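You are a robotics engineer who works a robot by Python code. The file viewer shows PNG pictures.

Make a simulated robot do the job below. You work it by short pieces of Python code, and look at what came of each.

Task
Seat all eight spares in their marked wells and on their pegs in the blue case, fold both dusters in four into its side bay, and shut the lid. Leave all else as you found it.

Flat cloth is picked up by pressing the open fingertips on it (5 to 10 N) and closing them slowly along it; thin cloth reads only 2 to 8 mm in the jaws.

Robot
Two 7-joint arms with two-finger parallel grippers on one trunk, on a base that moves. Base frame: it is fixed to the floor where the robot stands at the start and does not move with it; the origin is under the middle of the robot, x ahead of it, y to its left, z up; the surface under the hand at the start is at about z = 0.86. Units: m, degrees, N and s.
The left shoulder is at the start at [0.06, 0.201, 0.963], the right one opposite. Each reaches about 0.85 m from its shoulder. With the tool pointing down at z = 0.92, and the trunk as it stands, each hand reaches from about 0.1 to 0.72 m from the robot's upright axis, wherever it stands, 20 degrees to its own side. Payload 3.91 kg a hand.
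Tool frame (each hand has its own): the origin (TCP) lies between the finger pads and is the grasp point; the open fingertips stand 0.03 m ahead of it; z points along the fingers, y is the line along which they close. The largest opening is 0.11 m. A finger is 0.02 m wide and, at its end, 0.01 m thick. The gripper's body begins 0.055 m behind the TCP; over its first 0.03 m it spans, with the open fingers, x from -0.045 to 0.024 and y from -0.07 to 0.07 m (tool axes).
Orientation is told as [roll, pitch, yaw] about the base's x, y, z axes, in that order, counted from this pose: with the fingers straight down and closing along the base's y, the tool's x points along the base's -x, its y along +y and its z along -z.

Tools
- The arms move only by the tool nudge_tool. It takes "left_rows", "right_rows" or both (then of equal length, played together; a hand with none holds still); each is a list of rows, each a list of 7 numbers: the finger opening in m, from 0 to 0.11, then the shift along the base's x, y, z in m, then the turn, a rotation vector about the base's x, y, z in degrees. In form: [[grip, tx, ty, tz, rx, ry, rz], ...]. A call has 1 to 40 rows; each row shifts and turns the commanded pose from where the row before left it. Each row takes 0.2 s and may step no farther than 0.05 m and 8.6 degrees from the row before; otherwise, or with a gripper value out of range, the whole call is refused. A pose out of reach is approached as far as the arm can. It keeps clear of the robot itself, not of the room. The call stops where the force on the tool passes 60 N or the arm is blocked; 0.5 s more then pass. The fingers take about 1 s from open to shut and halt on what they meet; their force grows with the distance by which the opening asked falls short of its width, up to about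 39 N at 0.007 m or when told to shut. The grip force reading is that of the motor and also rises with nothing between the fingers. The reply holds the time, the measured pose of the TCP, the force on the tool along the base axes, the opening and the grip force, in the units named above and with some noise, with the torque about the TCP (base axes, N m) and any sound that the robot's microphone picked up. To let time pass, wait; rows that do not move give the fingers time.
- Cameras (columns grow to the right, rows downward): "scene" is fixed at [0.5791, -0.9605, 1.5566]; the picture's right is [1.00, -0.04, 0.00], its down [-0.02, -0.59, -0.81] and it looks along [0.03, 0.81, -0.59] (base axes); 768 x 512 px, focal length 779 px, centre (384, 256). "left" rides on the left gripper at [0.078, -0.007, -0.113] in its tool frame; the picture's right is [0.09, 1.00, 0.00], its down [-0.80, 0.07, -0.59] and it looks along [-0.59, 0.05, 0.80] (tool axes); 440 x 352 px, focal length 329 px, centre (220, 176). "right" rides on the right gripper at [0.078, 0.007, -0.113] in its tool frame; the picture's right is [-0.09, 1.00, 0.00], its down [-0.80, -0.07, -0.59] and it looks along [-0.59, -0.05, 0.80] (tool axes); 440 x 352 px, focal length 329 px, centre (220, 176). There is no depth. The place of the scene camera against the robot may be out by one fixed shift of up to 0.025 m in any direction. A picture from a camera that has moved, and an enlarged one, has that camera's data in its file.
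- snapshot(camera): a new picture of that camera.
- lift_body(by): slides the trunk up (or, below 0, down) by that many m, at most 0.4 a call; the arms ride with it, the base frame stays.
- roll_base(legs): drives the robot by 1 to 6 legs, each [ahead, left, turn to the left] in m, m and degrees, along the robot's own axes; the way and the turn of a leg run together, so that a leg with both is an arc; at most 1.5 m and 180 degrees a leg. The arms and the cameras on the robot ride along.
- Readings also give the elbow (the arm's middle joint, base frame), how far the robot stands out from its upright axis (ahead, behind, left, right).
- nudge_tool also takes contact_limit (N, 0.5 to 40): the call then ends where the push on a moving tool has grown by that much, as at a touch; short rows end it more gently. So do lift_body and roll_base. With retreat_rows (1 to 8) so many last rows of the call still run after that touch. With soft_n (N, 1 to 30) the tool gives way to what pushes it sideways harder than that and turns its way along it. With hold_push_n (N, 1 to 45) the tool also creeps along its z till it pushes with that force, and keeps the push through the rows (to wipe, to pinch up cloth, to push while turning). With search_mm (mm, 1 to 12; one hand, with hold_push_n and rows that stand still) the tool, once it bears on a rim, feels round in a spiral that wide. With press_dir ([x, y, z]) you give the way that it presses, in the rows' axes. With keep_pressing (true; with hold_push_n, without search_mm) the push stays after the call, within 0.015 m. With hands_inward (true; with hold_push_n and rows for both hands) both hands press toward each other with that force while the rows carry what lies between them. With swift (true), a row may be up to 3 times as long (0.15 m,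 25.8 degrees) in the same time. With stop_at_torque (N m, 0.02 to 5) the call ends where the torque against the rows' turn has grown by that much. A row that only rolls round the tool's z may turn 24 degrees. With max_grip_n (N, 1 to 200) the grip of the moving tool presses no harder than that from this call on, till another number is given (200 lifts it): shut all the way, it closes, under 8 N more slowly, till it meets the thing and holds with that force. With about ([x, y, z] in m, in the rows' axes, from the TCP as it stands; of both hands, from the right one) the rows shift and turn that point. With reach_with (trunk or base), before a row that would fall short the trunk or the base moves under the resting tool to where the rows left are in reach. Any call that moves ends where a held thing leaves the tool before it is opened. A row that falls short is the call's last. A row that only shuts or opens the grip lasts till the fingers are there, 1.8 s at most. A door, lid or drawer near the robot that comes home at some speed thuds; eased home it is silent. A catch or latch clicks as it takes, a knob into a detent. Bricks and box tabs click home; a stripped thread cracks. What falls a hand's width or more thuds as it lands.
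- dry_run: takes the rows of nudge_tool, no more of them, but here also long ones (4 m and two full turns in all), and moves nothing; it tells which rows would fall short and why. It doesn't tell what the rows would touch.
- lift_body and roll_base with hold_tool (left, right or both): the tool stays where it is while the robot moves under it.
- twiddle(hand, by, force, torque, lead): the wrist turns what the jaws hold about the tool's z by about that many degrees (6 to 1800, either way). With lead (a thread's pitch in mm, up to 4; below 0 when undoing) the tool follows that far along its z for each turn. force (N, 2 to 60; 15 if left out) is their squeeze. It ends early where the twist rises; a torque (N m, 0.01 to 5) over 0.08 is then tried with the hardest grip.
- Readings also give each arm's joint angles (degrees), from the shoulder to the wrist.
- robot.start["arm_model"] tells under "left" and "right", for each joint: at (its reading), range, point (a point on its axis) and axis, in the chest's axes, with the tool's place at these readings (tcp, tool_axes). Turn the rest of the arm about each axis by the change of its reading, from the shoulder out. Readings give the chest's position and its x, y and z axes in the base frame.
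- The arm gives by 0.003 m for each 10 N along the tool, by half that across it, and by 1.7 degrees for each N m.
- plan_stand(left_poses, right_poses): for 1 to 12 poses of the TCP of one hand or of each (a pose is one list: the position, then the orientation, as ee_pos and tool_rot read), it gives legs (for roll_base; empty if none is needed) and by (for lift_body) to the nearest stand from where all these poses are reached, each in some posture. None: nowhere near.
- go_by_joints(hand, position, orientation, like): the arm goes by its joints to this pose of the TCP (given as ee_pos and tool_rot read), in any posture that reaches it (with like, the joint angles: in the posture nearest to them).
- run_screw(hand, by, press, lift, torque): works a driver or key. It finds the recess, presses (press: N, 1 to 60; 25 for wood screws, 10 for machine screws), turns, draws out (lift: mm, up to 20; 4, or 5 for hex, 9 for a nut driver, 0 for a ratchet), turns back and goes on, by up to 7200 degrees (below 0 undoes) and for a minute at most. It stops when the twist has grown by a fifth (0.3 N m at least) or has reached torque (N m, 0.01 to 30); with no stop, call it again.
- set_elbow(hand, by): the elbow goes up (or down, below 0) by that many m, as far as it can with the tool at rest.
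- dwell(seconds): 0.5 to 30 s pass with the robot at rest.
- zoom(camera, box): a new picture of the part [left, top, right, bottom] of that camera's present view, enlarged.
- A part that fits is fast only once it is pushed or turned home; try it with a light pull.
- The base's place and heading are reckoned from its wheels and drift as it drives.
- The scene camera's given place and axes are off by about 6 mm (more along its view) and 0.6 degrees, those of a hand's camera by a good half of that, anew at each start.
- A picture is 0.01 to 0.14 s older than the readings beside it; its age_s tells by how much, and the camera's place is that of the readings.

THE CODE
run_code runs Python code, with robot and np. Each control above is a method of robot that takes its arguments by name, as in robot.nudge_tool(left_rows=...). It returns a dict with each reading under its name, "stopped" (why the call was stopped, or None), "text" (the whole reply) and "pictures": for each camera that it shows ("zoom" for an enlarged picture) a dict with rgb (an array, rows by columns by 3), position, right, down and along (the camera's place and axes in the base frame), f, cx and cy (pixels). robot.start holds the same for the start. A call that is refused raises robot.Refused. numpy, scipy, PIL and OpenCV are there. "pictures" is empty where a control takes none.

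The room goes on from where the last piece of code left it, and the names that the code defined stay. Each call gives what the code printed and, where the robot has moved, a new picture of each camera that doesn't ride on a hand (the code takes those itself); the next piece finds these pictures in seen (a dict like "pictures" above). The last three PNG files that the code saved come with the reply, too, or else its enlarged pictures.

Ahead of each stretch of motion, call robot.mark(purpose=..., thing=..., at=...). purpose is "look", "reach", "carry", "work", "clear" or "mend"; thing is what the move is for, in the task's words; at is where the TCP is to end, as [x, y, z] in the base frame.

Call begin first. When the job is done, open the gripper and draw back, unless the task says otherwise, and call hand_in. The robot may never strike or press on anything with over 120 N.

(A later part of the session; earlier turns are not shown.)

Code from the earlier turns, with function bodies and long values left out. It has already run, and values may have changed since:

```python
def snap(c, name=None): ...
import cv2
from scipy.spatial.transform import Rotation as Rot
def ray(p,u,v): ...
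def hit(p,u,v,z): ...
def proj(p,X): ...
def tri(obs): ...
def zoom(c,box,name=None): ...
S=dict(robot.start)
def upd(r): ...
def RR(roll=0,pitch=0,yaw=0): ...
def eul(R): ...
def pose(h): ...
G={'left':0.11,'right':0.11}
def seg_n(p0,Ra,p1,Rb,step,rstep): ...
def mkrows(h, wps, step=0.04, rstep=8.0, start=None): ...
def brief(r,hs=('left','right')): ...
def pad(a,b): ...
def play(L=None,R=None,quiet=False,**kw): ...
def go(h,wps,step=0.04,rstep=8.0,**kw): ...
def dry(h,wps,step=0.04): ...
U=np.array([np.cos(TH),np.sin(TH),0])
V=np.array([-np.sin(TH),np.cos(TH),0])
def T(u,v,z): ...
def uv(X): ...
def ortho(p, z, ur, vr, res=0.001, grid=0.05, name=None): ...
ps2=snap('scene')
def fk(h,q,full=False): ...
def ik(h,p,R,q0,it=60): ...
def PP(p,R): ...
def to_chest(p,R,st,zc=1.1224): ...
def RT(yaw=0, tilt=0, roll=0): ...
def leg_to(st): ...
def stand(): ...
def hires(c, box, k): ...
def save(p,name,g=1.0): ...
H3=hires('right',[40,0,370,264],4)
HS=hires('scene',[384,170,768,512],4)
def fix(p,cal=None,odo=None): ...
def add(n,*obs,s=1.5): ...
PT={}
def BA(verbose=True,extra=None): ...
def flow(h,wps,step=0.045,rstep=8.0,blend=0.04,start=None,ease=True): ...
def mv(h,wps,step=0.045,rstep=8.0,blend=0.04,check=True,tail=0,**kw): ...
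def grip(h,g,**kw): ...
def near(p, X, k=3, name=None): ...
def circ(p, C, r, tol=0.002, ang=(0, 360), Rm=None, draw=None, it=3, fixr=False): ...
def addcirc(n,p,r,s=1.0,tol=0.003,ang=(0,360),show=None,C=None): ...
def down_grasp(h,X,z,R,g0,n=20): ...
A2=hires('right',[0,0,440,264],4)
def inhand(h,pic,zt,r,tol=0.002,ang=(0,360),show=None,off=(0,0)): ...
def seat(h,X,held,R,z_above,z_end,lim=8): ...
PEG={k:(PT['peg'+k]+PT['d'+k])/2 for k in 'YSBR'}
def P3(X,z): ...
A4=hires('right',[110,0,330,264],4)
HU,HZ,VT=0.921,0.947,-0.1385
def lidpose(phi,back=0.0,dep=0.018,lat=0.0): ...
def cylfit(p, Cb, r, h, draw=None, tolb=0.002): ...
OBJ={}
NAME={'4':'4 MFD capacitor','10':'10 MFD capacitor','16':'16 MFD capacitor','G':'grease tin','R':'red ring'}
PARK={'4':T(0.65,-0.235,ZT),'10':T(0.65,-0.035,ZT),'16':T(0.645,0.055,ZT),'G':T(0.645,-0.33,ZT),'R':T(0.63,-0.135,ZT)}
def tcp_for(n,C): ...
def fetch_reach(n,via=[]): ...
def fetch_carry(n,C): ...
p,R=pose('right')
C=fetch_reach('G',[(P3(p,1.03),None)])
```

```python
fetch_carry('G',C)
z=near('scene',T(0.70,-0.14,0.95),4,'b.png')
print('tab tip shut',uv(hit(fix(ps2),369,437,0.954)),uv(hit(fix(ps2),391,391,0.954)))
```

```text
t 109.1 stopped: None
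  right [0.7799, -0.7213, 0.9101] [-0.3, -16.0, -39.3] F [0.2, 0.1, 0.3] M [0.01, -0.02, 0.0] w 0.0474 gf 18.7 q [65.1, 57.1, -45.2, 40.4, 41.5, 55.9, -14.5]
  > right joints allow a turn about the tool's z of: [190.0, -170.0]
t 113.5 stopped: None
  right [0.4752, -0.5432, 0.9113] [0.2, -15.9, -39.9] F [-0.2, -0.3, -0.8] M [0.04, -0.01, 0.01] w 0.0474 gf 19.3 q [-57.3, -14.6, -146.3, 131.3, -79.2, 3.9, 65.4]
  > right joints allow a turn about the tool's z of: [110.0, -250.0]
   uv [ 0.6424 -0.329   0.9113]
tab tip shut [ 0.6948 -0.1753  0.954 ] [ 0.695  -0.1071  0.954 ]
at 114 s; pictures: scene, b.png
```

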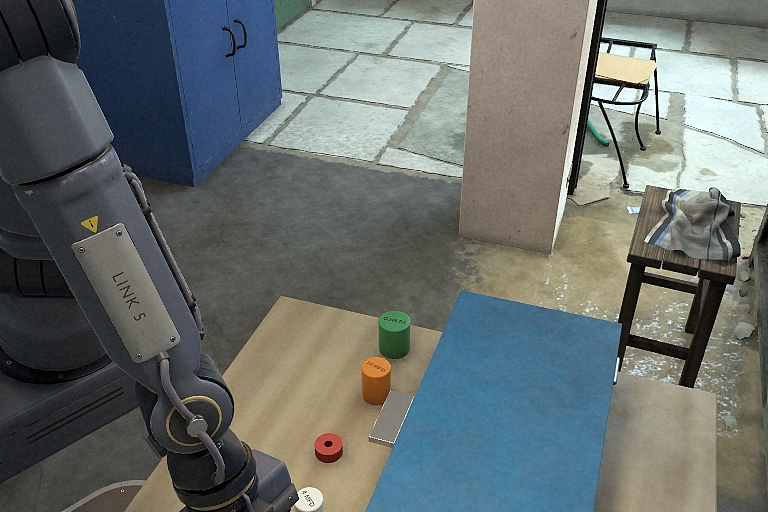

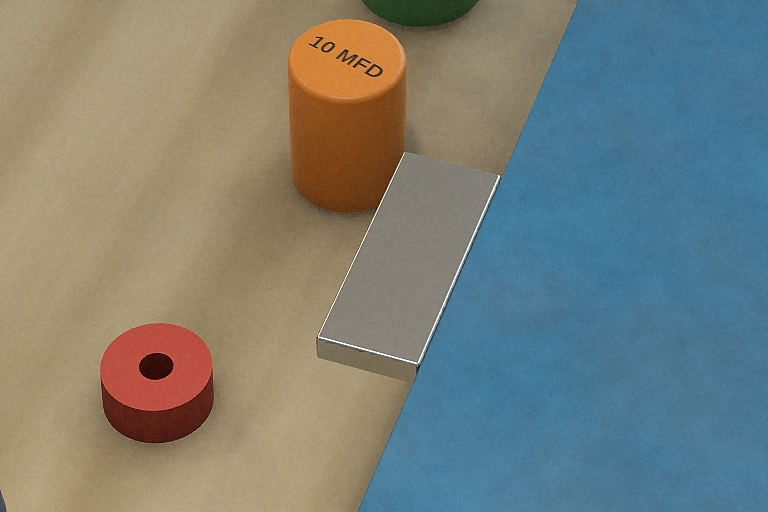

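```python
def lidpose2(phi,w,back=0.0,dep=0.022,gap=0.0,t0=38,t1=30):
    t=t0+(t1-t0)*phi/101; f=np.radians(phi);tr=np.radians(t)
    e=np.array([-np.cos(f),np.sin(f)]);d=np.array([np.sin(tr),-np.cos(tr)]);c=np.array([np.cos(tr),np.sin(tr)])
    E=np.array([HU,HZ])+0.2265*e; al=np.radians(90-phi-t); l=-w/2+gap+max(0,-dep*np.tan(al))
    P=E-(0.03-dep+back)*d-l*c
    return T(P[0],VT,P[1]),Rot.from_rotvec(-V*tr).as_matrix()@RT(90),w
p,R=pose('right')
pre=lidpose2(0,0.06,back=0.05,gap=0.006)
wp1=[(P3(p,0.99),None),(T(0.67,-0.22,1.03),Rot.from_rotvec(-V*np.radians(30)).as_matrix()@RT(70)),pre,(*lidpose2(0,0.06,gap=0.006),0.015)]
arc=[(*lidpose2(a,w),st) for a,w,st in ((3,0.06,0.008),(12,0.06,0.02),(24,0.052,0.03),(36,0.046,0.03),(48,0.042,0.03),(60,0.042,0.03),(72,0.042,0.03),(84,0.042,0.02),(92,0.042,0.012),(99,0.042,0.008))]
for w in (wp1,wp1+arc[:5]):
    rows=flow('right',w); print(len(rows),robot.dry_run(right_rows=rows[:40])['text'])
print(uv(pre[0]))
```

```text
20 every row is in reach
28 every row is in reach
[ 0.6777 -0.1385  1.0075]
at 114 s; pictures: scene
```

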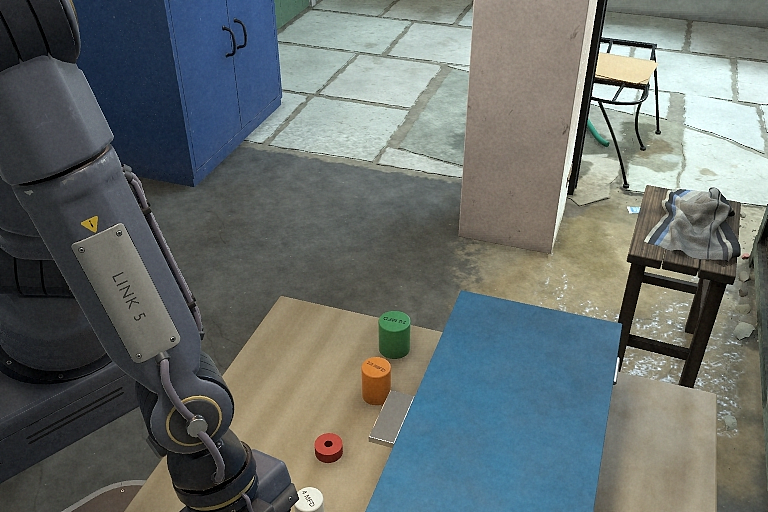

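```python
robot.mark(purpose='reach',thing='lid tab',at=wp1[-1][0].tolist())
mv('right',wp1,blend=0.02)
z=near('scene',T(0.70,-0.14,0.95),4,'b.png')
rows=flow('right',arc); print(len(rows),robot.dry_run(right_rows=rows[:40])['text'])
```

```text
t 119.1 stopped: None
  right [0.6071, -0.3899, 0.967] [-37.8, -0.3, 68.2] F [-0.2, -0.2, 0.0] M [0.03, -0.02, 0.01] w 0.0614 gf 0.0 q [16.8, 11.5, -36.3, 138.8, -154.3, 24.1, 70.9]
  > right joints allow a turn about the tool's z of: [110.0, -250.0]
   uv [ 0.7082 -0.1378  0.967 ]
20 every row is in reach
at 119 s; pictures: scene, b.png
```

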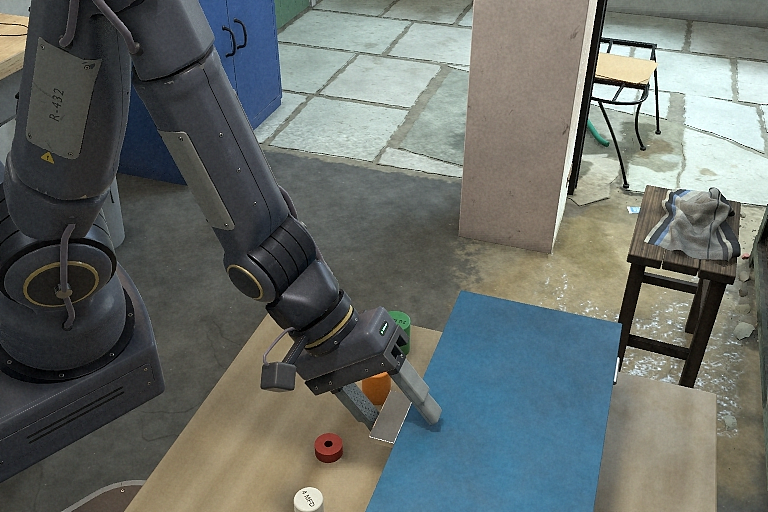

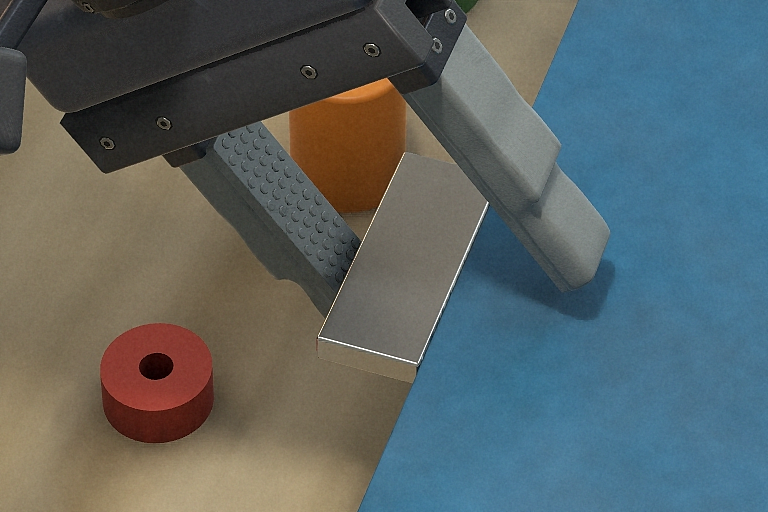

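```python
robot.mark(purpose='work',thing='lid, opened again',at=arc[-1][0].tolist())
r=mv('right',[(*lidpose2(6,0.06),0.008)],contact_limit=12)
if r['stopped'] is None:
    mv('right',arc[1:],blend=0.015)
z=near('scene',pose('right')[0],3,'b.png')
```

```text
t 120.8 stopped: None
  right [0.6097, -0.3918, 0.9947] [-37.4, 0.1, 68.8] F [-4.5, 2.1, -1.7] M [0.08, 0.08, -0.05] w 0.0593 gf 2.5 q [7.8, 4.2, -42.8, 137.4, -134.3, 19.8, 48.2]
  > right joints allow a turn about the tool's z of: [120.0, -250.0]
   uv [ 0.7114 -0.1386  0.9947]
t 124.7 stopped: None
  right [0.8389, -0.4835, 1.1802] [-30.2, 0.0, 68.0] F [-0.1, -0.1, -0.1] M [0.02, -0.01, 0.01] w 0.0417 gf 0.1 q [19.4, 23.1, -48.8, 63.6, 8.5, 52.1, -90.4]
  > right joints allow a turn about the tool's z of: [290.0, -90.0]
   uv [ 0.9582 -0.1391  1.1802]
at 125 s; pictures: scene, b.png
```

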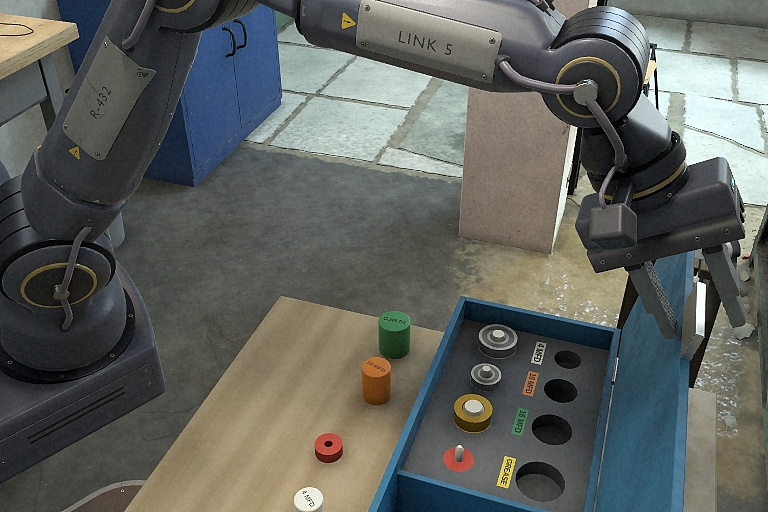

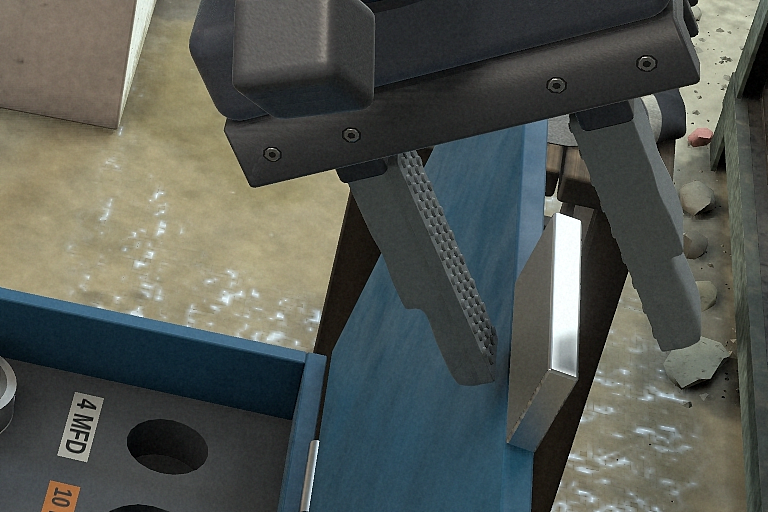

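```python
def wall_z(p,u,v,C,r):
    o,d=ray(fix(p),u,v); a=d[:2]@d[:2]; b=2*d[:2]@(o-C)[:2]; c=(o-C)[:2]@(o-C)[:2]-r*r
    s=(-b+np.sqrt(b*b-4*a*c))/(2*a); return (o+d*s)[2]
print('16 floor',[round(wall_z(A2,u,v,PT['w16'],0.022),4) for u,v in((270,545),(345,578))])
print('G floor',[round(wall_z(HS,u,v,PT['wG'],0.025),4) for u,v in((622,1382),)],'10',round(wall_z(HS,700,1052,PT['w10'],0.019),4),'4',round(wall_z(HS,730,941,PT['w4'],0.016),4))
print('left wall',uv(hit(fix(H3),1184,352,0.913)),uv(hit(fix(A4),300,765,0.9495)),uv(hit(fix(HS),897,890,0.913)))
HS3=hires('scene',[384,256,768,512],4)
for n,r_ in (('wG',0.025),('w16',0.022),('w10',0.019),('w4',0.016),('dR',0.016)):
    C,rr,e=circ(HS3,PT[n],r_,0.0015); C0=circ(HS,PT[n],r_,0.0015)[0]; print(n,uv(C),'moved',(uv(C)-uv(C0))*1000)
```

```text
16 floor [np.float64(0.8924), np.float64(0.893)]
G floor [np.float64(0.8944)] 10 0.8931 4 0.8916
left wall [0.9126 0.0842 0.913 ] [0.7995 0.0789 0.9495] [0.9112 0.0831 0.913 ]
wG [ 0.8675 -0.1391  0.913 ] moved [ 0.1365 -0.0019  0.    ]
w16 [ 0.8672 -0.0661  0.9129] moved [0.1278 0.01   0.    ]
w10 [ 0.867  -0.0039  0.9127] moved [0.1073 0.0542 0.    ]
w4 [0.8668 0.0511 0.9126] moved [ 0.0831 -0.0353  0.    ]
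dR [ 0.7814 -0.1395  0.9135] moved [ 0.0883 -0.0001  0.    ]
at 125 s; pictures: 260_zoom.png, 261_zoom.png, 262_zoom.png
```

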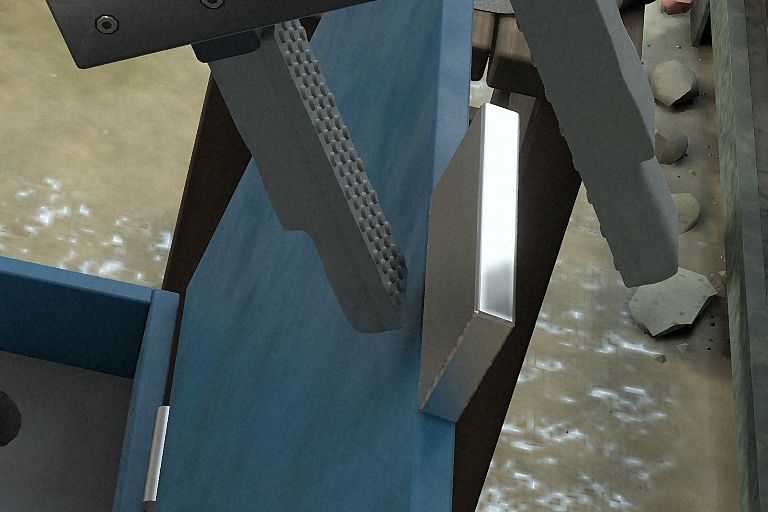

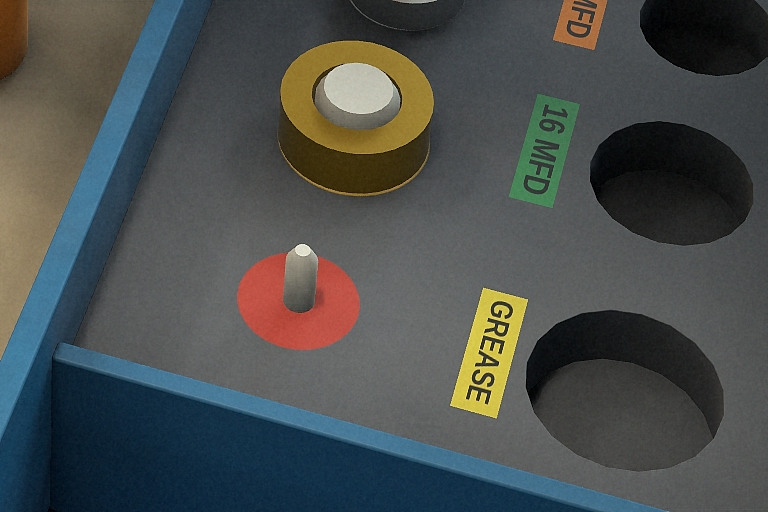

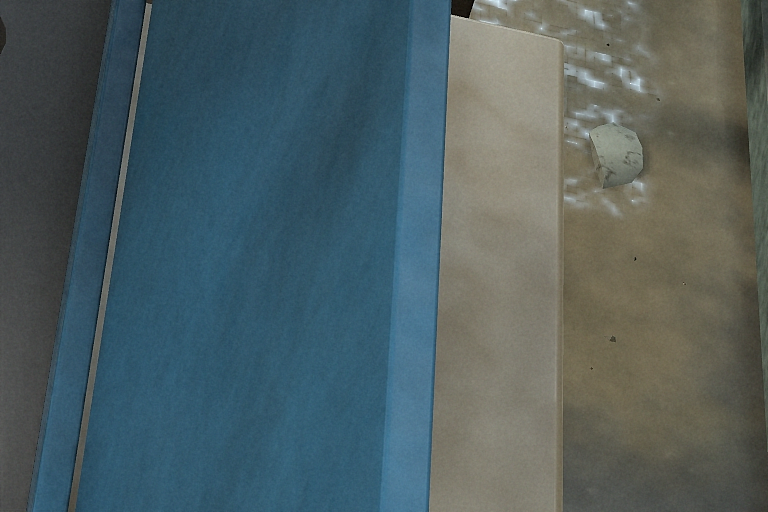

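```python
CR=circ(HS3,P3(PARK['R'],0.8735),0.016,0.002) if False else None
p,R=pose('right')
robot.mark(purpose='reach',thing='red ring (spare)',at=P3(PARK['R'],0.892).tolist())
mv('right',[(p-R[:,2]*0.025+[0,0,0.02],None,0.05,0.025),(T(0.82,-0.138,1.2),None),(P3(PARK['R']+0.01*U,1.02),RT(90)),(P3(PARK['R'],0.93),RT(90))],blend=0.025)
z=near('right',P3(PARK['R'],0.8735),3,'b.png'); C,rr,e=circ(z,P3(PARK['R'],0.8735),0.016,0.002); Ch,rh,e2=circ(z,C,0.0049,0.001); print(uv(C),rr,e,uv(Ch),rh)
assert np.linalg.norm((C-PARK['R'])[:2])<0.004
down_grasp('right',C,0.892,RT(90),0.05)
assert 0.028<S['right_width']<0.035
robot.mark(purpose='carry',thing='red ring onto the red peg',at=P3(PEG['R'],0.945).tolist())
p,R=pose('right')
mv('right',[(P3(p,1.01),None),(P3(PEG['R'],1.01),None),(P3(PEG['R'],0.975),RT(90),None,0.025)],blend=0.04)
A5=hires('right',[110,0,330,264],4)
held=inhand('right',A5,S['right_ee_pos'][2]*0+p[2]-0.8735,rh,tol=0.0012,show='a.png')
```

```text
t 127.8 stopped: None
  right [0.5348, -0.3589, 0.9299] [-0.1, -0.1, 68.7] F [-0.1, 0.0, 0.1] M [0.01, -0.01, 0.02] w 0.0496 gf 0.0 q [5.5, 17.5, -51.8, 129.8, 5.4, 22.6, -86.9]
  > right joints allow a turn about the tool's z of: [320.0, -110.0]
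   uv [ 0.6296 -0.1357  0.9299]
[ 0.6291 -0.1347  0.8735] 0.01595850161449423 2.6429256227216216e-05 [ 0.6291 -0.1346  0.8735] 0.004895806024931765
t 130.1 stopped: None
  right [0.5354, -0.3569, 0.8925] [0.2, 0.1, 68.1] F [-0.1, -0.1, 0.0] M [0.02, -0.02, 0.0] w 0.0308 gf 17.8 q [18.0, 24.2, -40.1, 129.4, 13.0, 15.7, -92.9]
  > right joints allow a turn about the tool's z of: [320.0, -150.0]
   uv [ 0.6294 -0.1336  0.8925]
t 132.1 stopped: None
  right [0.6742, -0.419, 0.9742] [-0.2, -0.1, 68.1] F [-0.1, -0.2, -0.2] M [0.04, -0.02, 0.0] w 0.0308 gf 18.1 q [15.9, 27.2, -51.3, 97.3, 15.5, 47.4, -96.9]
  > right joints allow a turn about the tool's z of: [300.0, -90.0]
   uv [ 0.7813 -0.14    0.9742]
in tool [0.001  0.0003 0.019 ] r 0.00491 e 2e-05
at 132 s; pictures: scene, b.png, a.png
```

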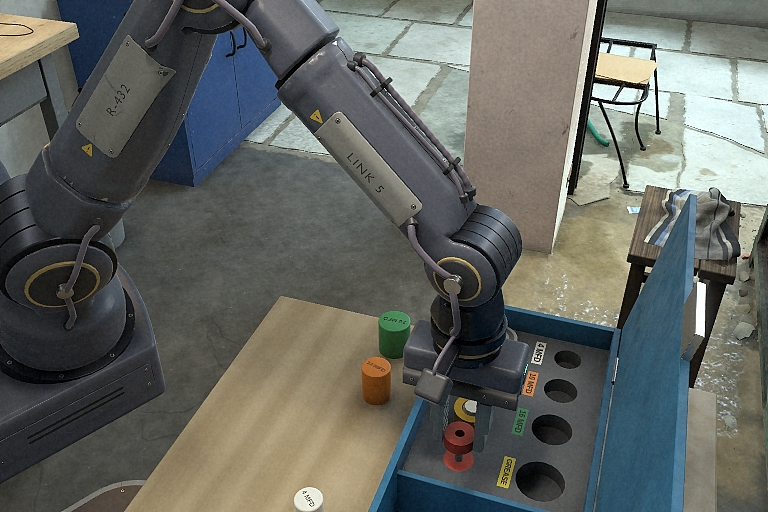

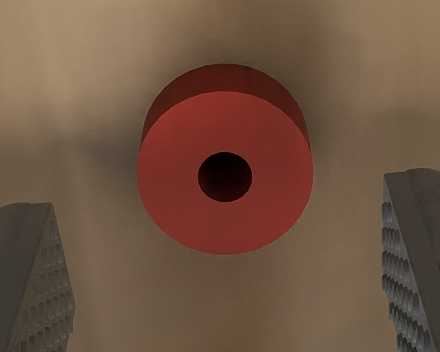

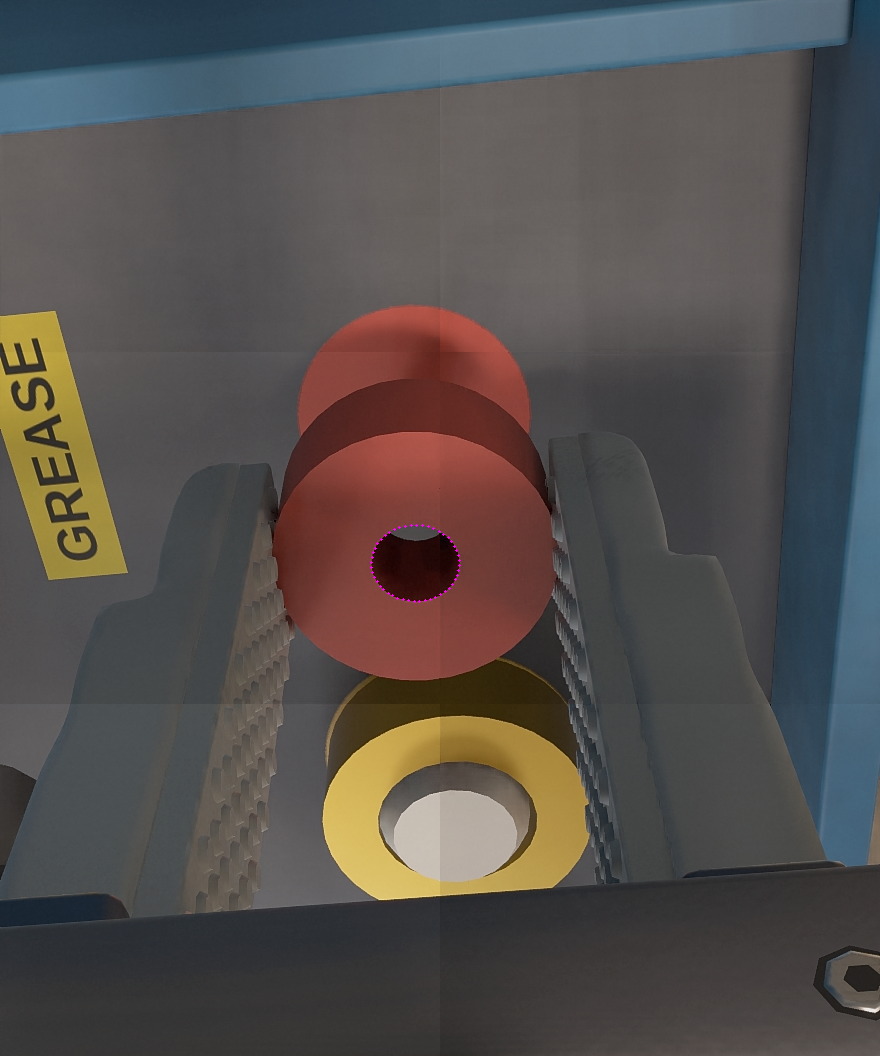

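```python
C,rr=addcirc('dR',A5,0.016,s=2,tol=0.0012,ang=(-170,-10))
r=seat('right',(C+PEG['R'])/2-0.0003*U,held,RT(90),0.969,0.9425)
z=near('scene',PEG['R'],6,'b.png')
assert S['right_ee_pos'][2]<0.9485
robot.mark(purpose='clear',thing='red ring',at=P3(PEG['R'],1.0).tolist())
grip('right',0.041,quiet=True)
def can_reach(n,via):
    g=2*OBJ[n]['r']+0.018
    robot.mark(purpose='reach',thing=NAME[n]+' (spare)',at=P3(PARK[n],0.921).tolist())
    mv('right',via+[(P3(PARK[n]+0.01*U,1.02),RT(5),g),(P3(PARK[n],0.96),RT(0),g)],blend=0.03)
    z_=near('right',P3(PARK[n],0.89),2.2); im=z_['rgb'].copy()
    out=cylfit(z_,P3(PARK[n],0.8612),OBJ[n]['r'],0.046,im,0.003); save(im,'a.png',0.8)
    print(uv(out[0]),np.round(out[1:],5)); return out[0],out[1],z_
p,R=pose('right')
C,h_,z_=can_reach('4',[(P3(p,1.0),None)])
```

```text
dR [ 0.7817 -0.1395  0.9135] r 0.01598 e 3e-05
t 134.2 stopped: stopped in row 7 (right hand): the force on the tool changed by as much as was asked; the commanded pose now lies on the row's line, as far along as the tool got
  right [0.6754, -0.4175, 0.9461] [0.0, 0.0, 68.4] F [0.2, 0.1, 0.8] M [0.03, 0.01, -0.01] w 0.0308 gf 17.5 q [19.5, 30.5, -48.1, 97.7, 17.9, 43.9, -98.9]
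  > right joints allow a turn about the tool's z of: [300.0, -130.0] | stopped in row 7 (right hand): the force on the tool changed by as much as was asked; the commanded pose now lies on the row's line, as far along as the tool got
   uv [ 0.7819 -0.1382  0.9461]
t 138.4 stopped: None
  right [0.5168, -0.4585, 0.9606] [-0.2, 0.3, -21.6] F [0.0, -0.2, 0.0] M [0.03, 0.0, -0.01] w 0.0478 gf 0.0 q [2.5, 15.9, -77.4, 124.5, 19.7, 33.6, -29.2]
  > right joints allow a turn about the tool's z of: [250.0, -160.0]
   uv [ 0.6497 -0.2349  0.9606]
[ 0.6507 -0.2343  0.8612] [0.0468 0.0001 0.0001 0.0001]
at 138 s; pictures: scene, b.png, a.png
```

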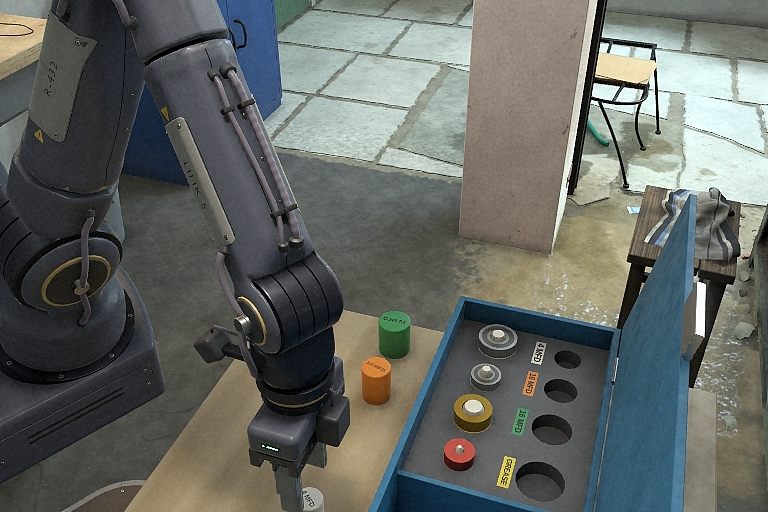

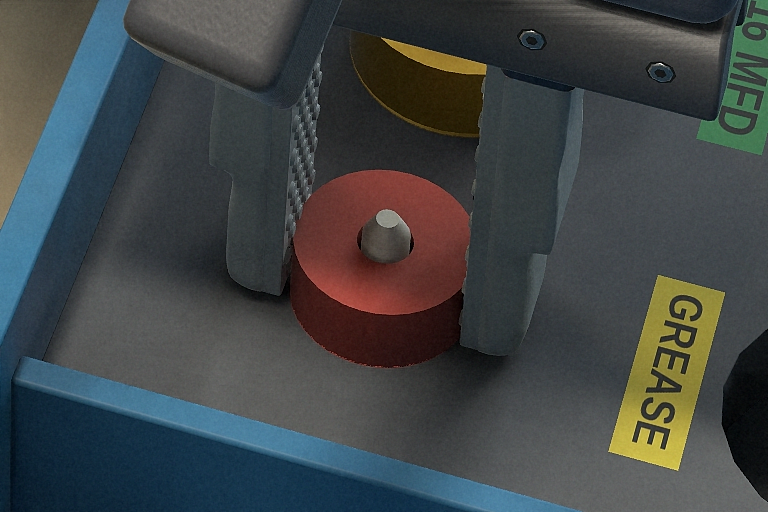

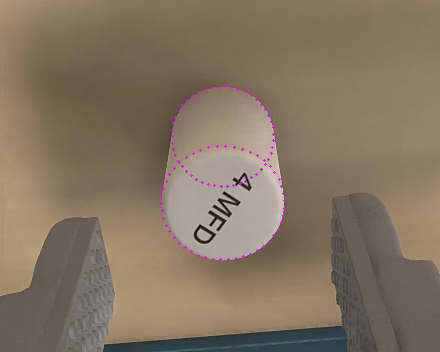

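```python
def can_carry(n,C):
    r_=OBJ[n]['r'];W=PT['w'+n]
    down_grasp('right',C,0.920,RT(0),G['right'])
    assert abs(S['right_width']-2*r_)<0.003
    p,R=pose('right'); zb=p[2]-0.8612
    robot.mark(purpose='carry',thing=NAME[n]+' into its well',at=P3(W,0.953).tolist())
    mv('right',[(P3(p,1.035),None),(P3(W,1.035),None),(P3(W,0.985),RT(0),None,0.025)],blend=0.035)
    A=hires('right',[110,0,330,176],4); im=A['rgb'].copy(); p,R=pose('right')
    Cb,_,e=circ(A,p+R@[0,0,zb],r_,0.0015,(-70,70),Rm=R,draw=im,fixr=True); hb=R.T@(Cb-p)
    Ct,_,e2=circ(A,p+R@[0,0,zb-0.0456],r_,0.0015,(110,250),Rm=R,draw=im,fixr=True); ht=R.T@(Ct-p)
    Cw,rw,e3=circ(A,W,r_+0.001,0.001,(110,250),draw=im,fixr=True)
    print('bottom',hb,e,'top',ht,e2,'well',uv(Cw),'was',uv(W),e3); save(im,'a.png',0.8)
    return hb,Cw
hb,Cw=can_carry('4',C)
z=near('scene',PT['w4'],5,'b.png')
```

```text
t 140.6 stopped: None
  right [0.518, -0.4579, 0.9199] [-0.1, 0.0, -21.6] F [0.0, -0.2, -0.2] M [0.04, 0.0, 0.0] w 0.0286 gf 16.8 q [20.4, 21.2, -60.2, 125.3, 30.8, 26.8, -39.1]
  > right joints allow a turn about the tool's z of: [250.0, -210.0]
   uv [ 0.6506 -0.2339  0.9199]
t 143.9 stopped: None
  right [0.8242, -0.2729, 0.9845] [0.0, 0.0, -21.6] F [0.0, -0.1, -0.5] M [0.02, 0.0, 0.0] w 0.0286 gf 19.1 q [7.7, 54.6, -62.2, 60.1, 35.1, 70.7, 6.4]
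  > right joints allow a turn about the tool's z of: [170.0, -200.0]
   uv [0.8667 0.0512 0.9845]
bottom [ 0.0004 -0.0027  0.0587] 0.00021920505029259657 top [ 0.0015 -0.0008  0.0131] 0.0002658294904915685 well [0.867  0.0509 0.9126] was [0.8667 0.0511 0.9126] 3.998391120108496e-05
at 144 s; pictures: scene, a.png, b.png
```

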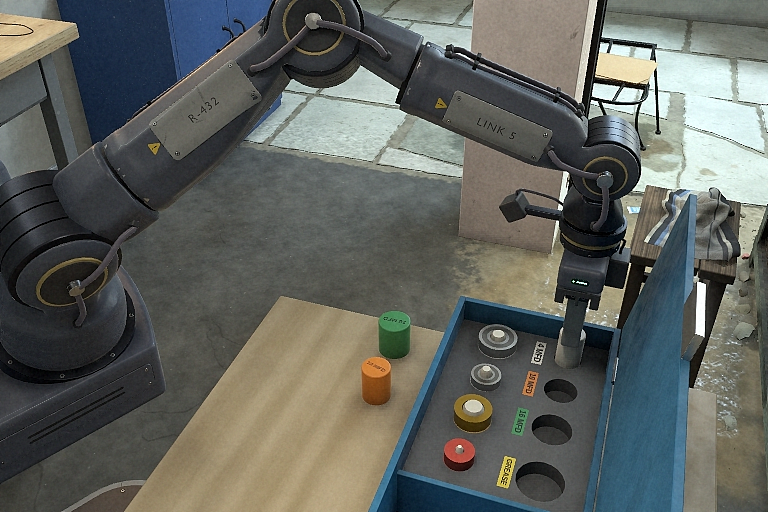

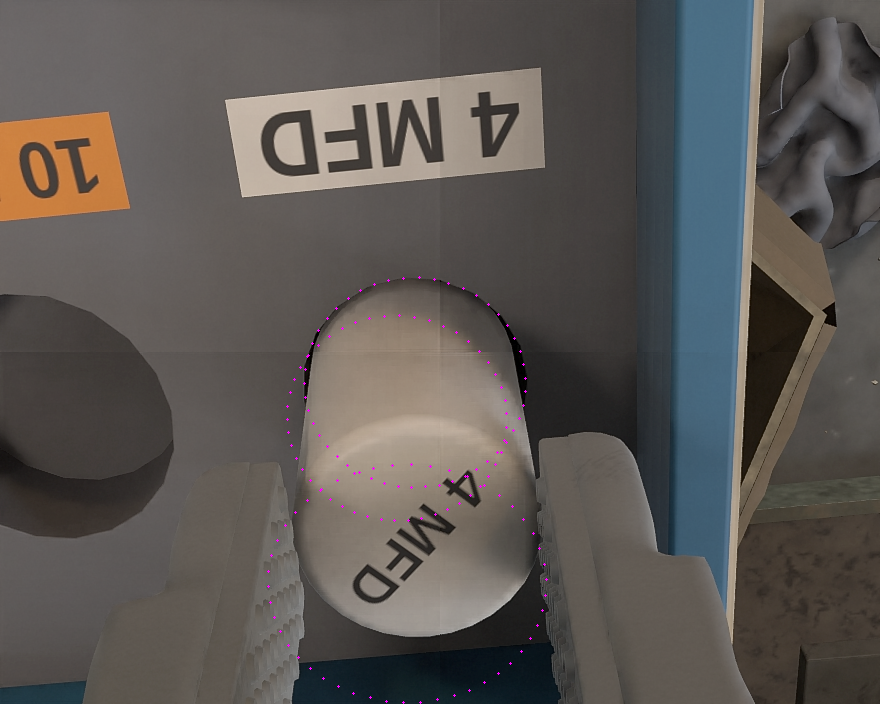

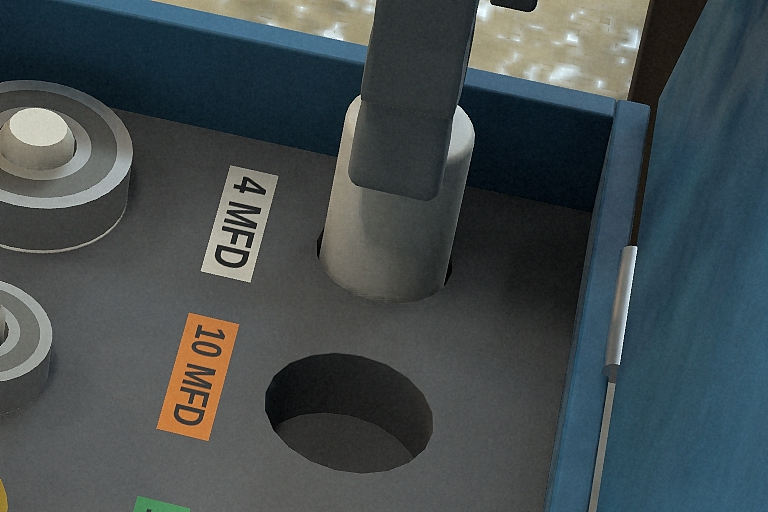

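```python
A=hires('right',[110,0,330,176],4); p,R=pose('right'); im=A['rgb'].copy()
for zt in (0.016,0.02,0.024,0.028):
    Ct,rt,e2=circ(A,hit(fix(A),416,524,p[2]-zt),0.015,0.0012,(110,250),Rm=R); print(zt,R.T@(Ct-p),rt,e2)
im=z['rgb'].copy(); aa=np.linspace(0,6.28,50)
for zz,col in ((0.913,(255,0,0)),(0.9245,(0,255,0)),(0.961,(255,0,0)),(0.9725,(0,255,0))):
    for x,y in proj(fix(z),P3(PT['w4'],zz)+0.015*(np.cos(aa)[:,None]*U+np.sin(aa)[:,None]*V)): cv2.circle(im,(int(x),int(y)),1,col,-1)
for x in(-0.01,0.01):
    cv2.circle(im,tuple(int(a) for a in proj(fix(z),p+R@[x,-0.024,0.03])),2,(0,255,255),-1)
save(cv2.resize(im[0:350,220:570],None,fx=2.5,fy=2.5,interpolation=cv2.INTER_CUBIC),'a.png',0.7)
```

```text
0.016 [0.007  0.0007 0.016 ] 0.01342998782454987 1.9016345241809925e-05
0.02 [0.0048 0.0005 0.02  ] 0.013849601416902993 1.8539427724970886e-05
0.024 [0.0026 0.0003 0.024 ] 0.014267056824180831 2.295378170623648e-05
0.028 [0.0003 0.     0.028 ] 0.014671781642942965 2.8036872496214055e-05
at 144 s; pictures: a.png
```

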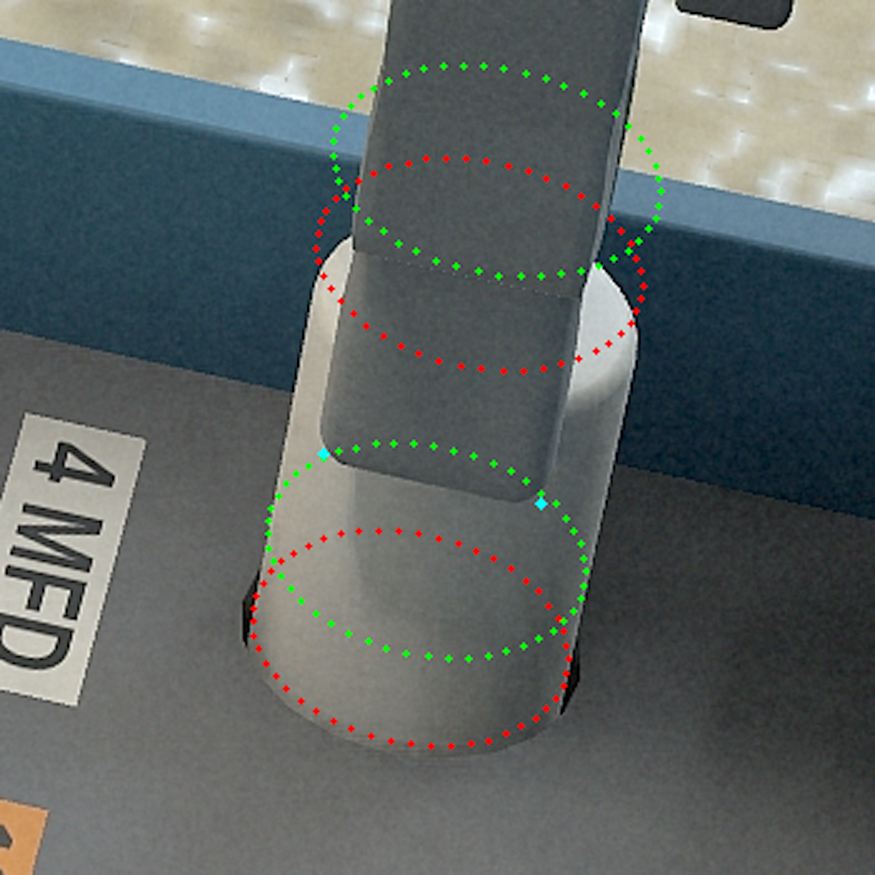

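```python
p,R=pose('right')
r=mv('right',[(P3(p,0.964),None,None,0.005)],contact_limit=5)
z=near('scene',PT['w4'],5,'b.png')
A=hires('right',[110,0,330,176],4); p,R=pose('right'); save(A,'a.png',0.8)
```

```text
t 145.6 stopped: stopped in row 6 (right hand): the force on the tool changed by as much as was asked; the commanded pose now lies on the row's line, as far along as the tool got
  right [0.8246, -0.2723, 0.9706] [0.0, 0.0, -21.6] F [-0.2, 0.1, 0.8] M [0.03, -0.01, 0.02] w 0.0286 gf 19.5 q [8.4, 55.7, -61.2, 60.5, 35.4, 69.1, 6.3]
  > right joints allow a turn about the tool's z of: [170.0, -200.0] | stopped in row 6 (right hand): the force on the tool changed by as much as was asked; the commanded pose now lies on the row's line, as far along as the tool got
   uv [0.8668 0.0519 0.9706]
at 146 s; pictures: scene, b.png, a.png
```

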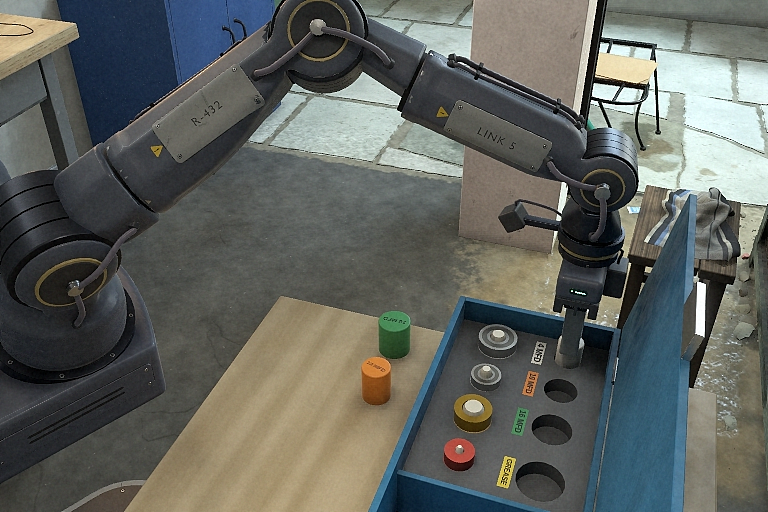

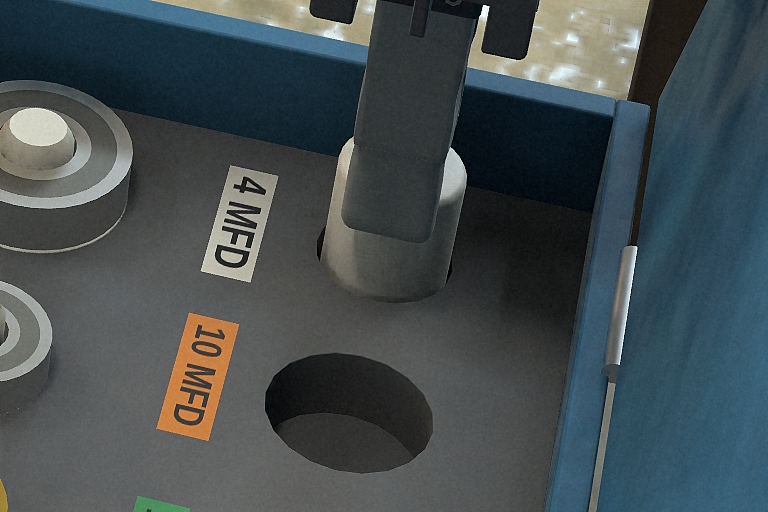

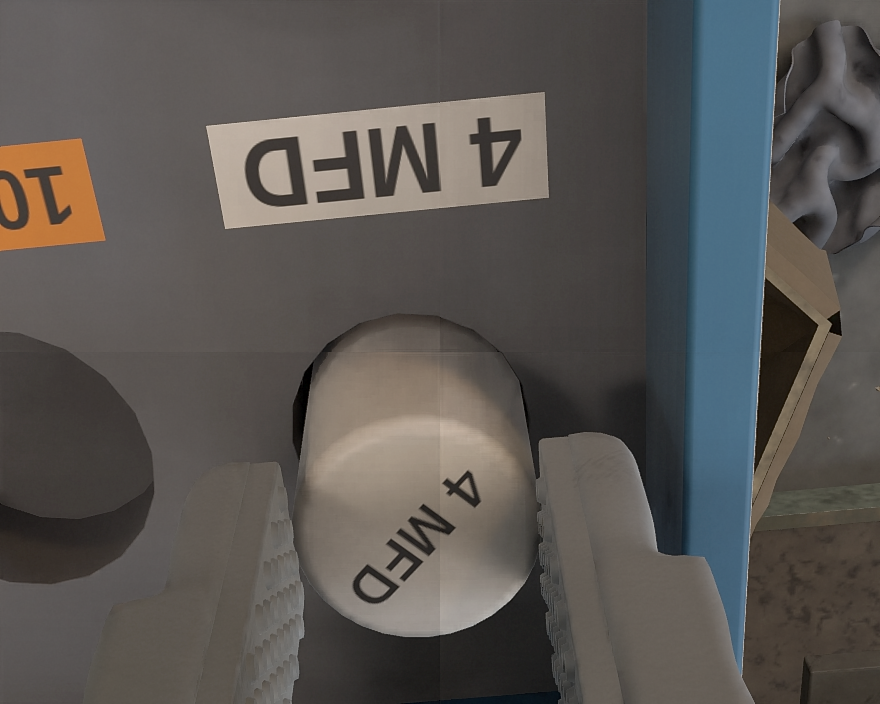

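```python
robot.mark(purpose='clear',thing='4 MFD capacitor',at=P3(PT['w4'],1.01).tolist())
grip('right',0.036,quiet=True)
p,R=pose('right')
C,h_,z_=can_reach('10',[(P3(p,1.015),None)])
```

```text
t 149.2 stopped: None
  right [0.5912, -0.2719, 0.9599] [0.1, -0.3, -21.4] F [-0.1, -0.1, -0.1] M [0.03, -0.02, 0.0] w 0.0546 gf 0.2 q [-23.6, 33.8, -71.6, 119.5, 28.5, 37.2, 0.1]
  > right joints allow a turn about the tool's z of: [210.0, -220.0]
   uv [ 0.6498 -0.034   0.9599]
[ 0.6505 -0.0328  0.8612] [0.0468 0.     0.     0.0001]
at 149 s; pictures: scene, a.png
```

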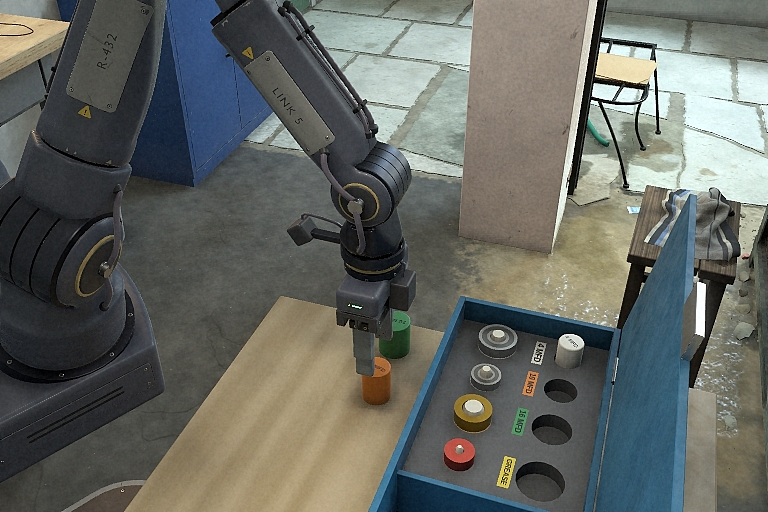

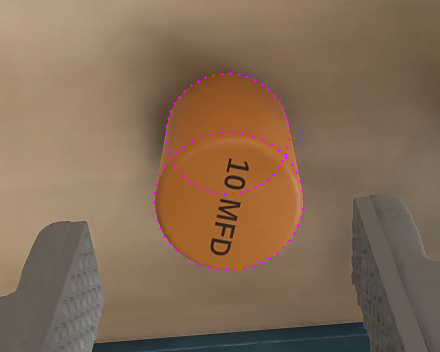

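```python
def cantop(A,r_,zt0,im=None):
    p,R=A['tp']; best=None
    for zt in np.arange(zt0-0.002,0.031,0.003):
        Ct,rt,e=circ(A,p+R@[0,0,zt],r_,0.0012,(110,250),Rm=R); o=R.T@(Ct-p)
        sc=abs(rt-r_*0.985)+e*3+0.1*np.linalg.norm(o[:2])
        if best is None or sc<best[0]: best=(sc,o,rt,e)
    return best[1:]
def can_carry(n,C):
    r_=OBJ[n]['r'];W=PT['w'+n]
    down_grasp('right',C,0.913,RT(0),G['right'],n=25)
    assert abs(S['right_width']-2*r_)<0.003
    A0=hires('right',[110,0,330,264],4)
    p,R=pose('right'); zb=p[2]-0.8612
    robot.mark(purpose='carry',thing=NAME[n]+' into its well',at=P3(W,0.946).tolist())
    mv('right',[(P3(p,1.035),None),(P3(W,1.035),None),(P3(W,0.99),RT(0),None,0.025)],blend=0.035)
    A=hires('right',[110,0,330,264],4); im=A['rgb'].copy(); im0=A0['rgb'].copy(); p,R=pose('right')
    out=[]
    for AA,ii in ((A0,im0),(A,im)):
        p,R=AA['tp']
        Cb,_,e=circ(AA,p+R@[0,0,zb],r_,0.0012,(-70,70),Rm=R,draw=ii,fixr=True); hb=R.T@(Cb-p)
        Ct,_,e2=circ(AA,p+R@[0,0,zb-0.0456],r_,0.0012,(110,250),Rm=R,draw=ii,fixr=True); ht=R.T@(Ct-p)
        print('bottom',hb,round(e,5),'top',ht,round(e2,5))
    Cw,rw,e3=circ(A,W,r_+0.001,0.001,(110,250),draw=im,fixr=True)
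    print('well',uv(Cw),'was',uv(W),e3); save(np.hstack([im0,im])[100:900],'a.png',0.8)
    return hb,Cw
hb,Cw=can_carry('10',C)
```

```text
t 151.1 stopped: None
  right [0.5918, -0.2718, 0.9132] [-0.2, 0.2, -21.8] F [-0.2, 0.0, 0.3] M [0.03, -0.01, -0.01] w 0.0348 gf 16.8 q [-12.3, 38.0, -60.3, 119.5, 34.6, 30.2, -4.5]
  > right joints allow a turn about the tool's z of: [200.0, -240.0]
   uv [ 0.6504 -0.0337  0.9132]
t 154.2 stopped: None
  right [0.8041, -0.3238, 0.9901] [0.1, -0.1, -21.8] F [-0.2, -0.1, -0.6] M [0.02, -0.02, 0.01] w 0.0347 gf 23.3 q [9.8, 49.4, -61.5, 66.7, 32.8, 67.6, 0.6]
  > right joints allow a turn about the tool's z of: [180.0, -200.0]
   uv [ 0.8668 -0.0035  0.9901]
bottom [-0.0005  0.0001  0.052 ] 4e-05 top [-0.0007 -0.0001  0.0064] 6e-05
bottom [-0.0005  0.0002  0.052 ] 3e-05 top [-0.0008 -0.      0.0064] 5e-05
well [ 0.8673 -0.0041  0.9127] was [ 0.8669 -0.0039  0.9127] 5.399183239921351e-05
at 154 s; pictures: scene, a.png
```

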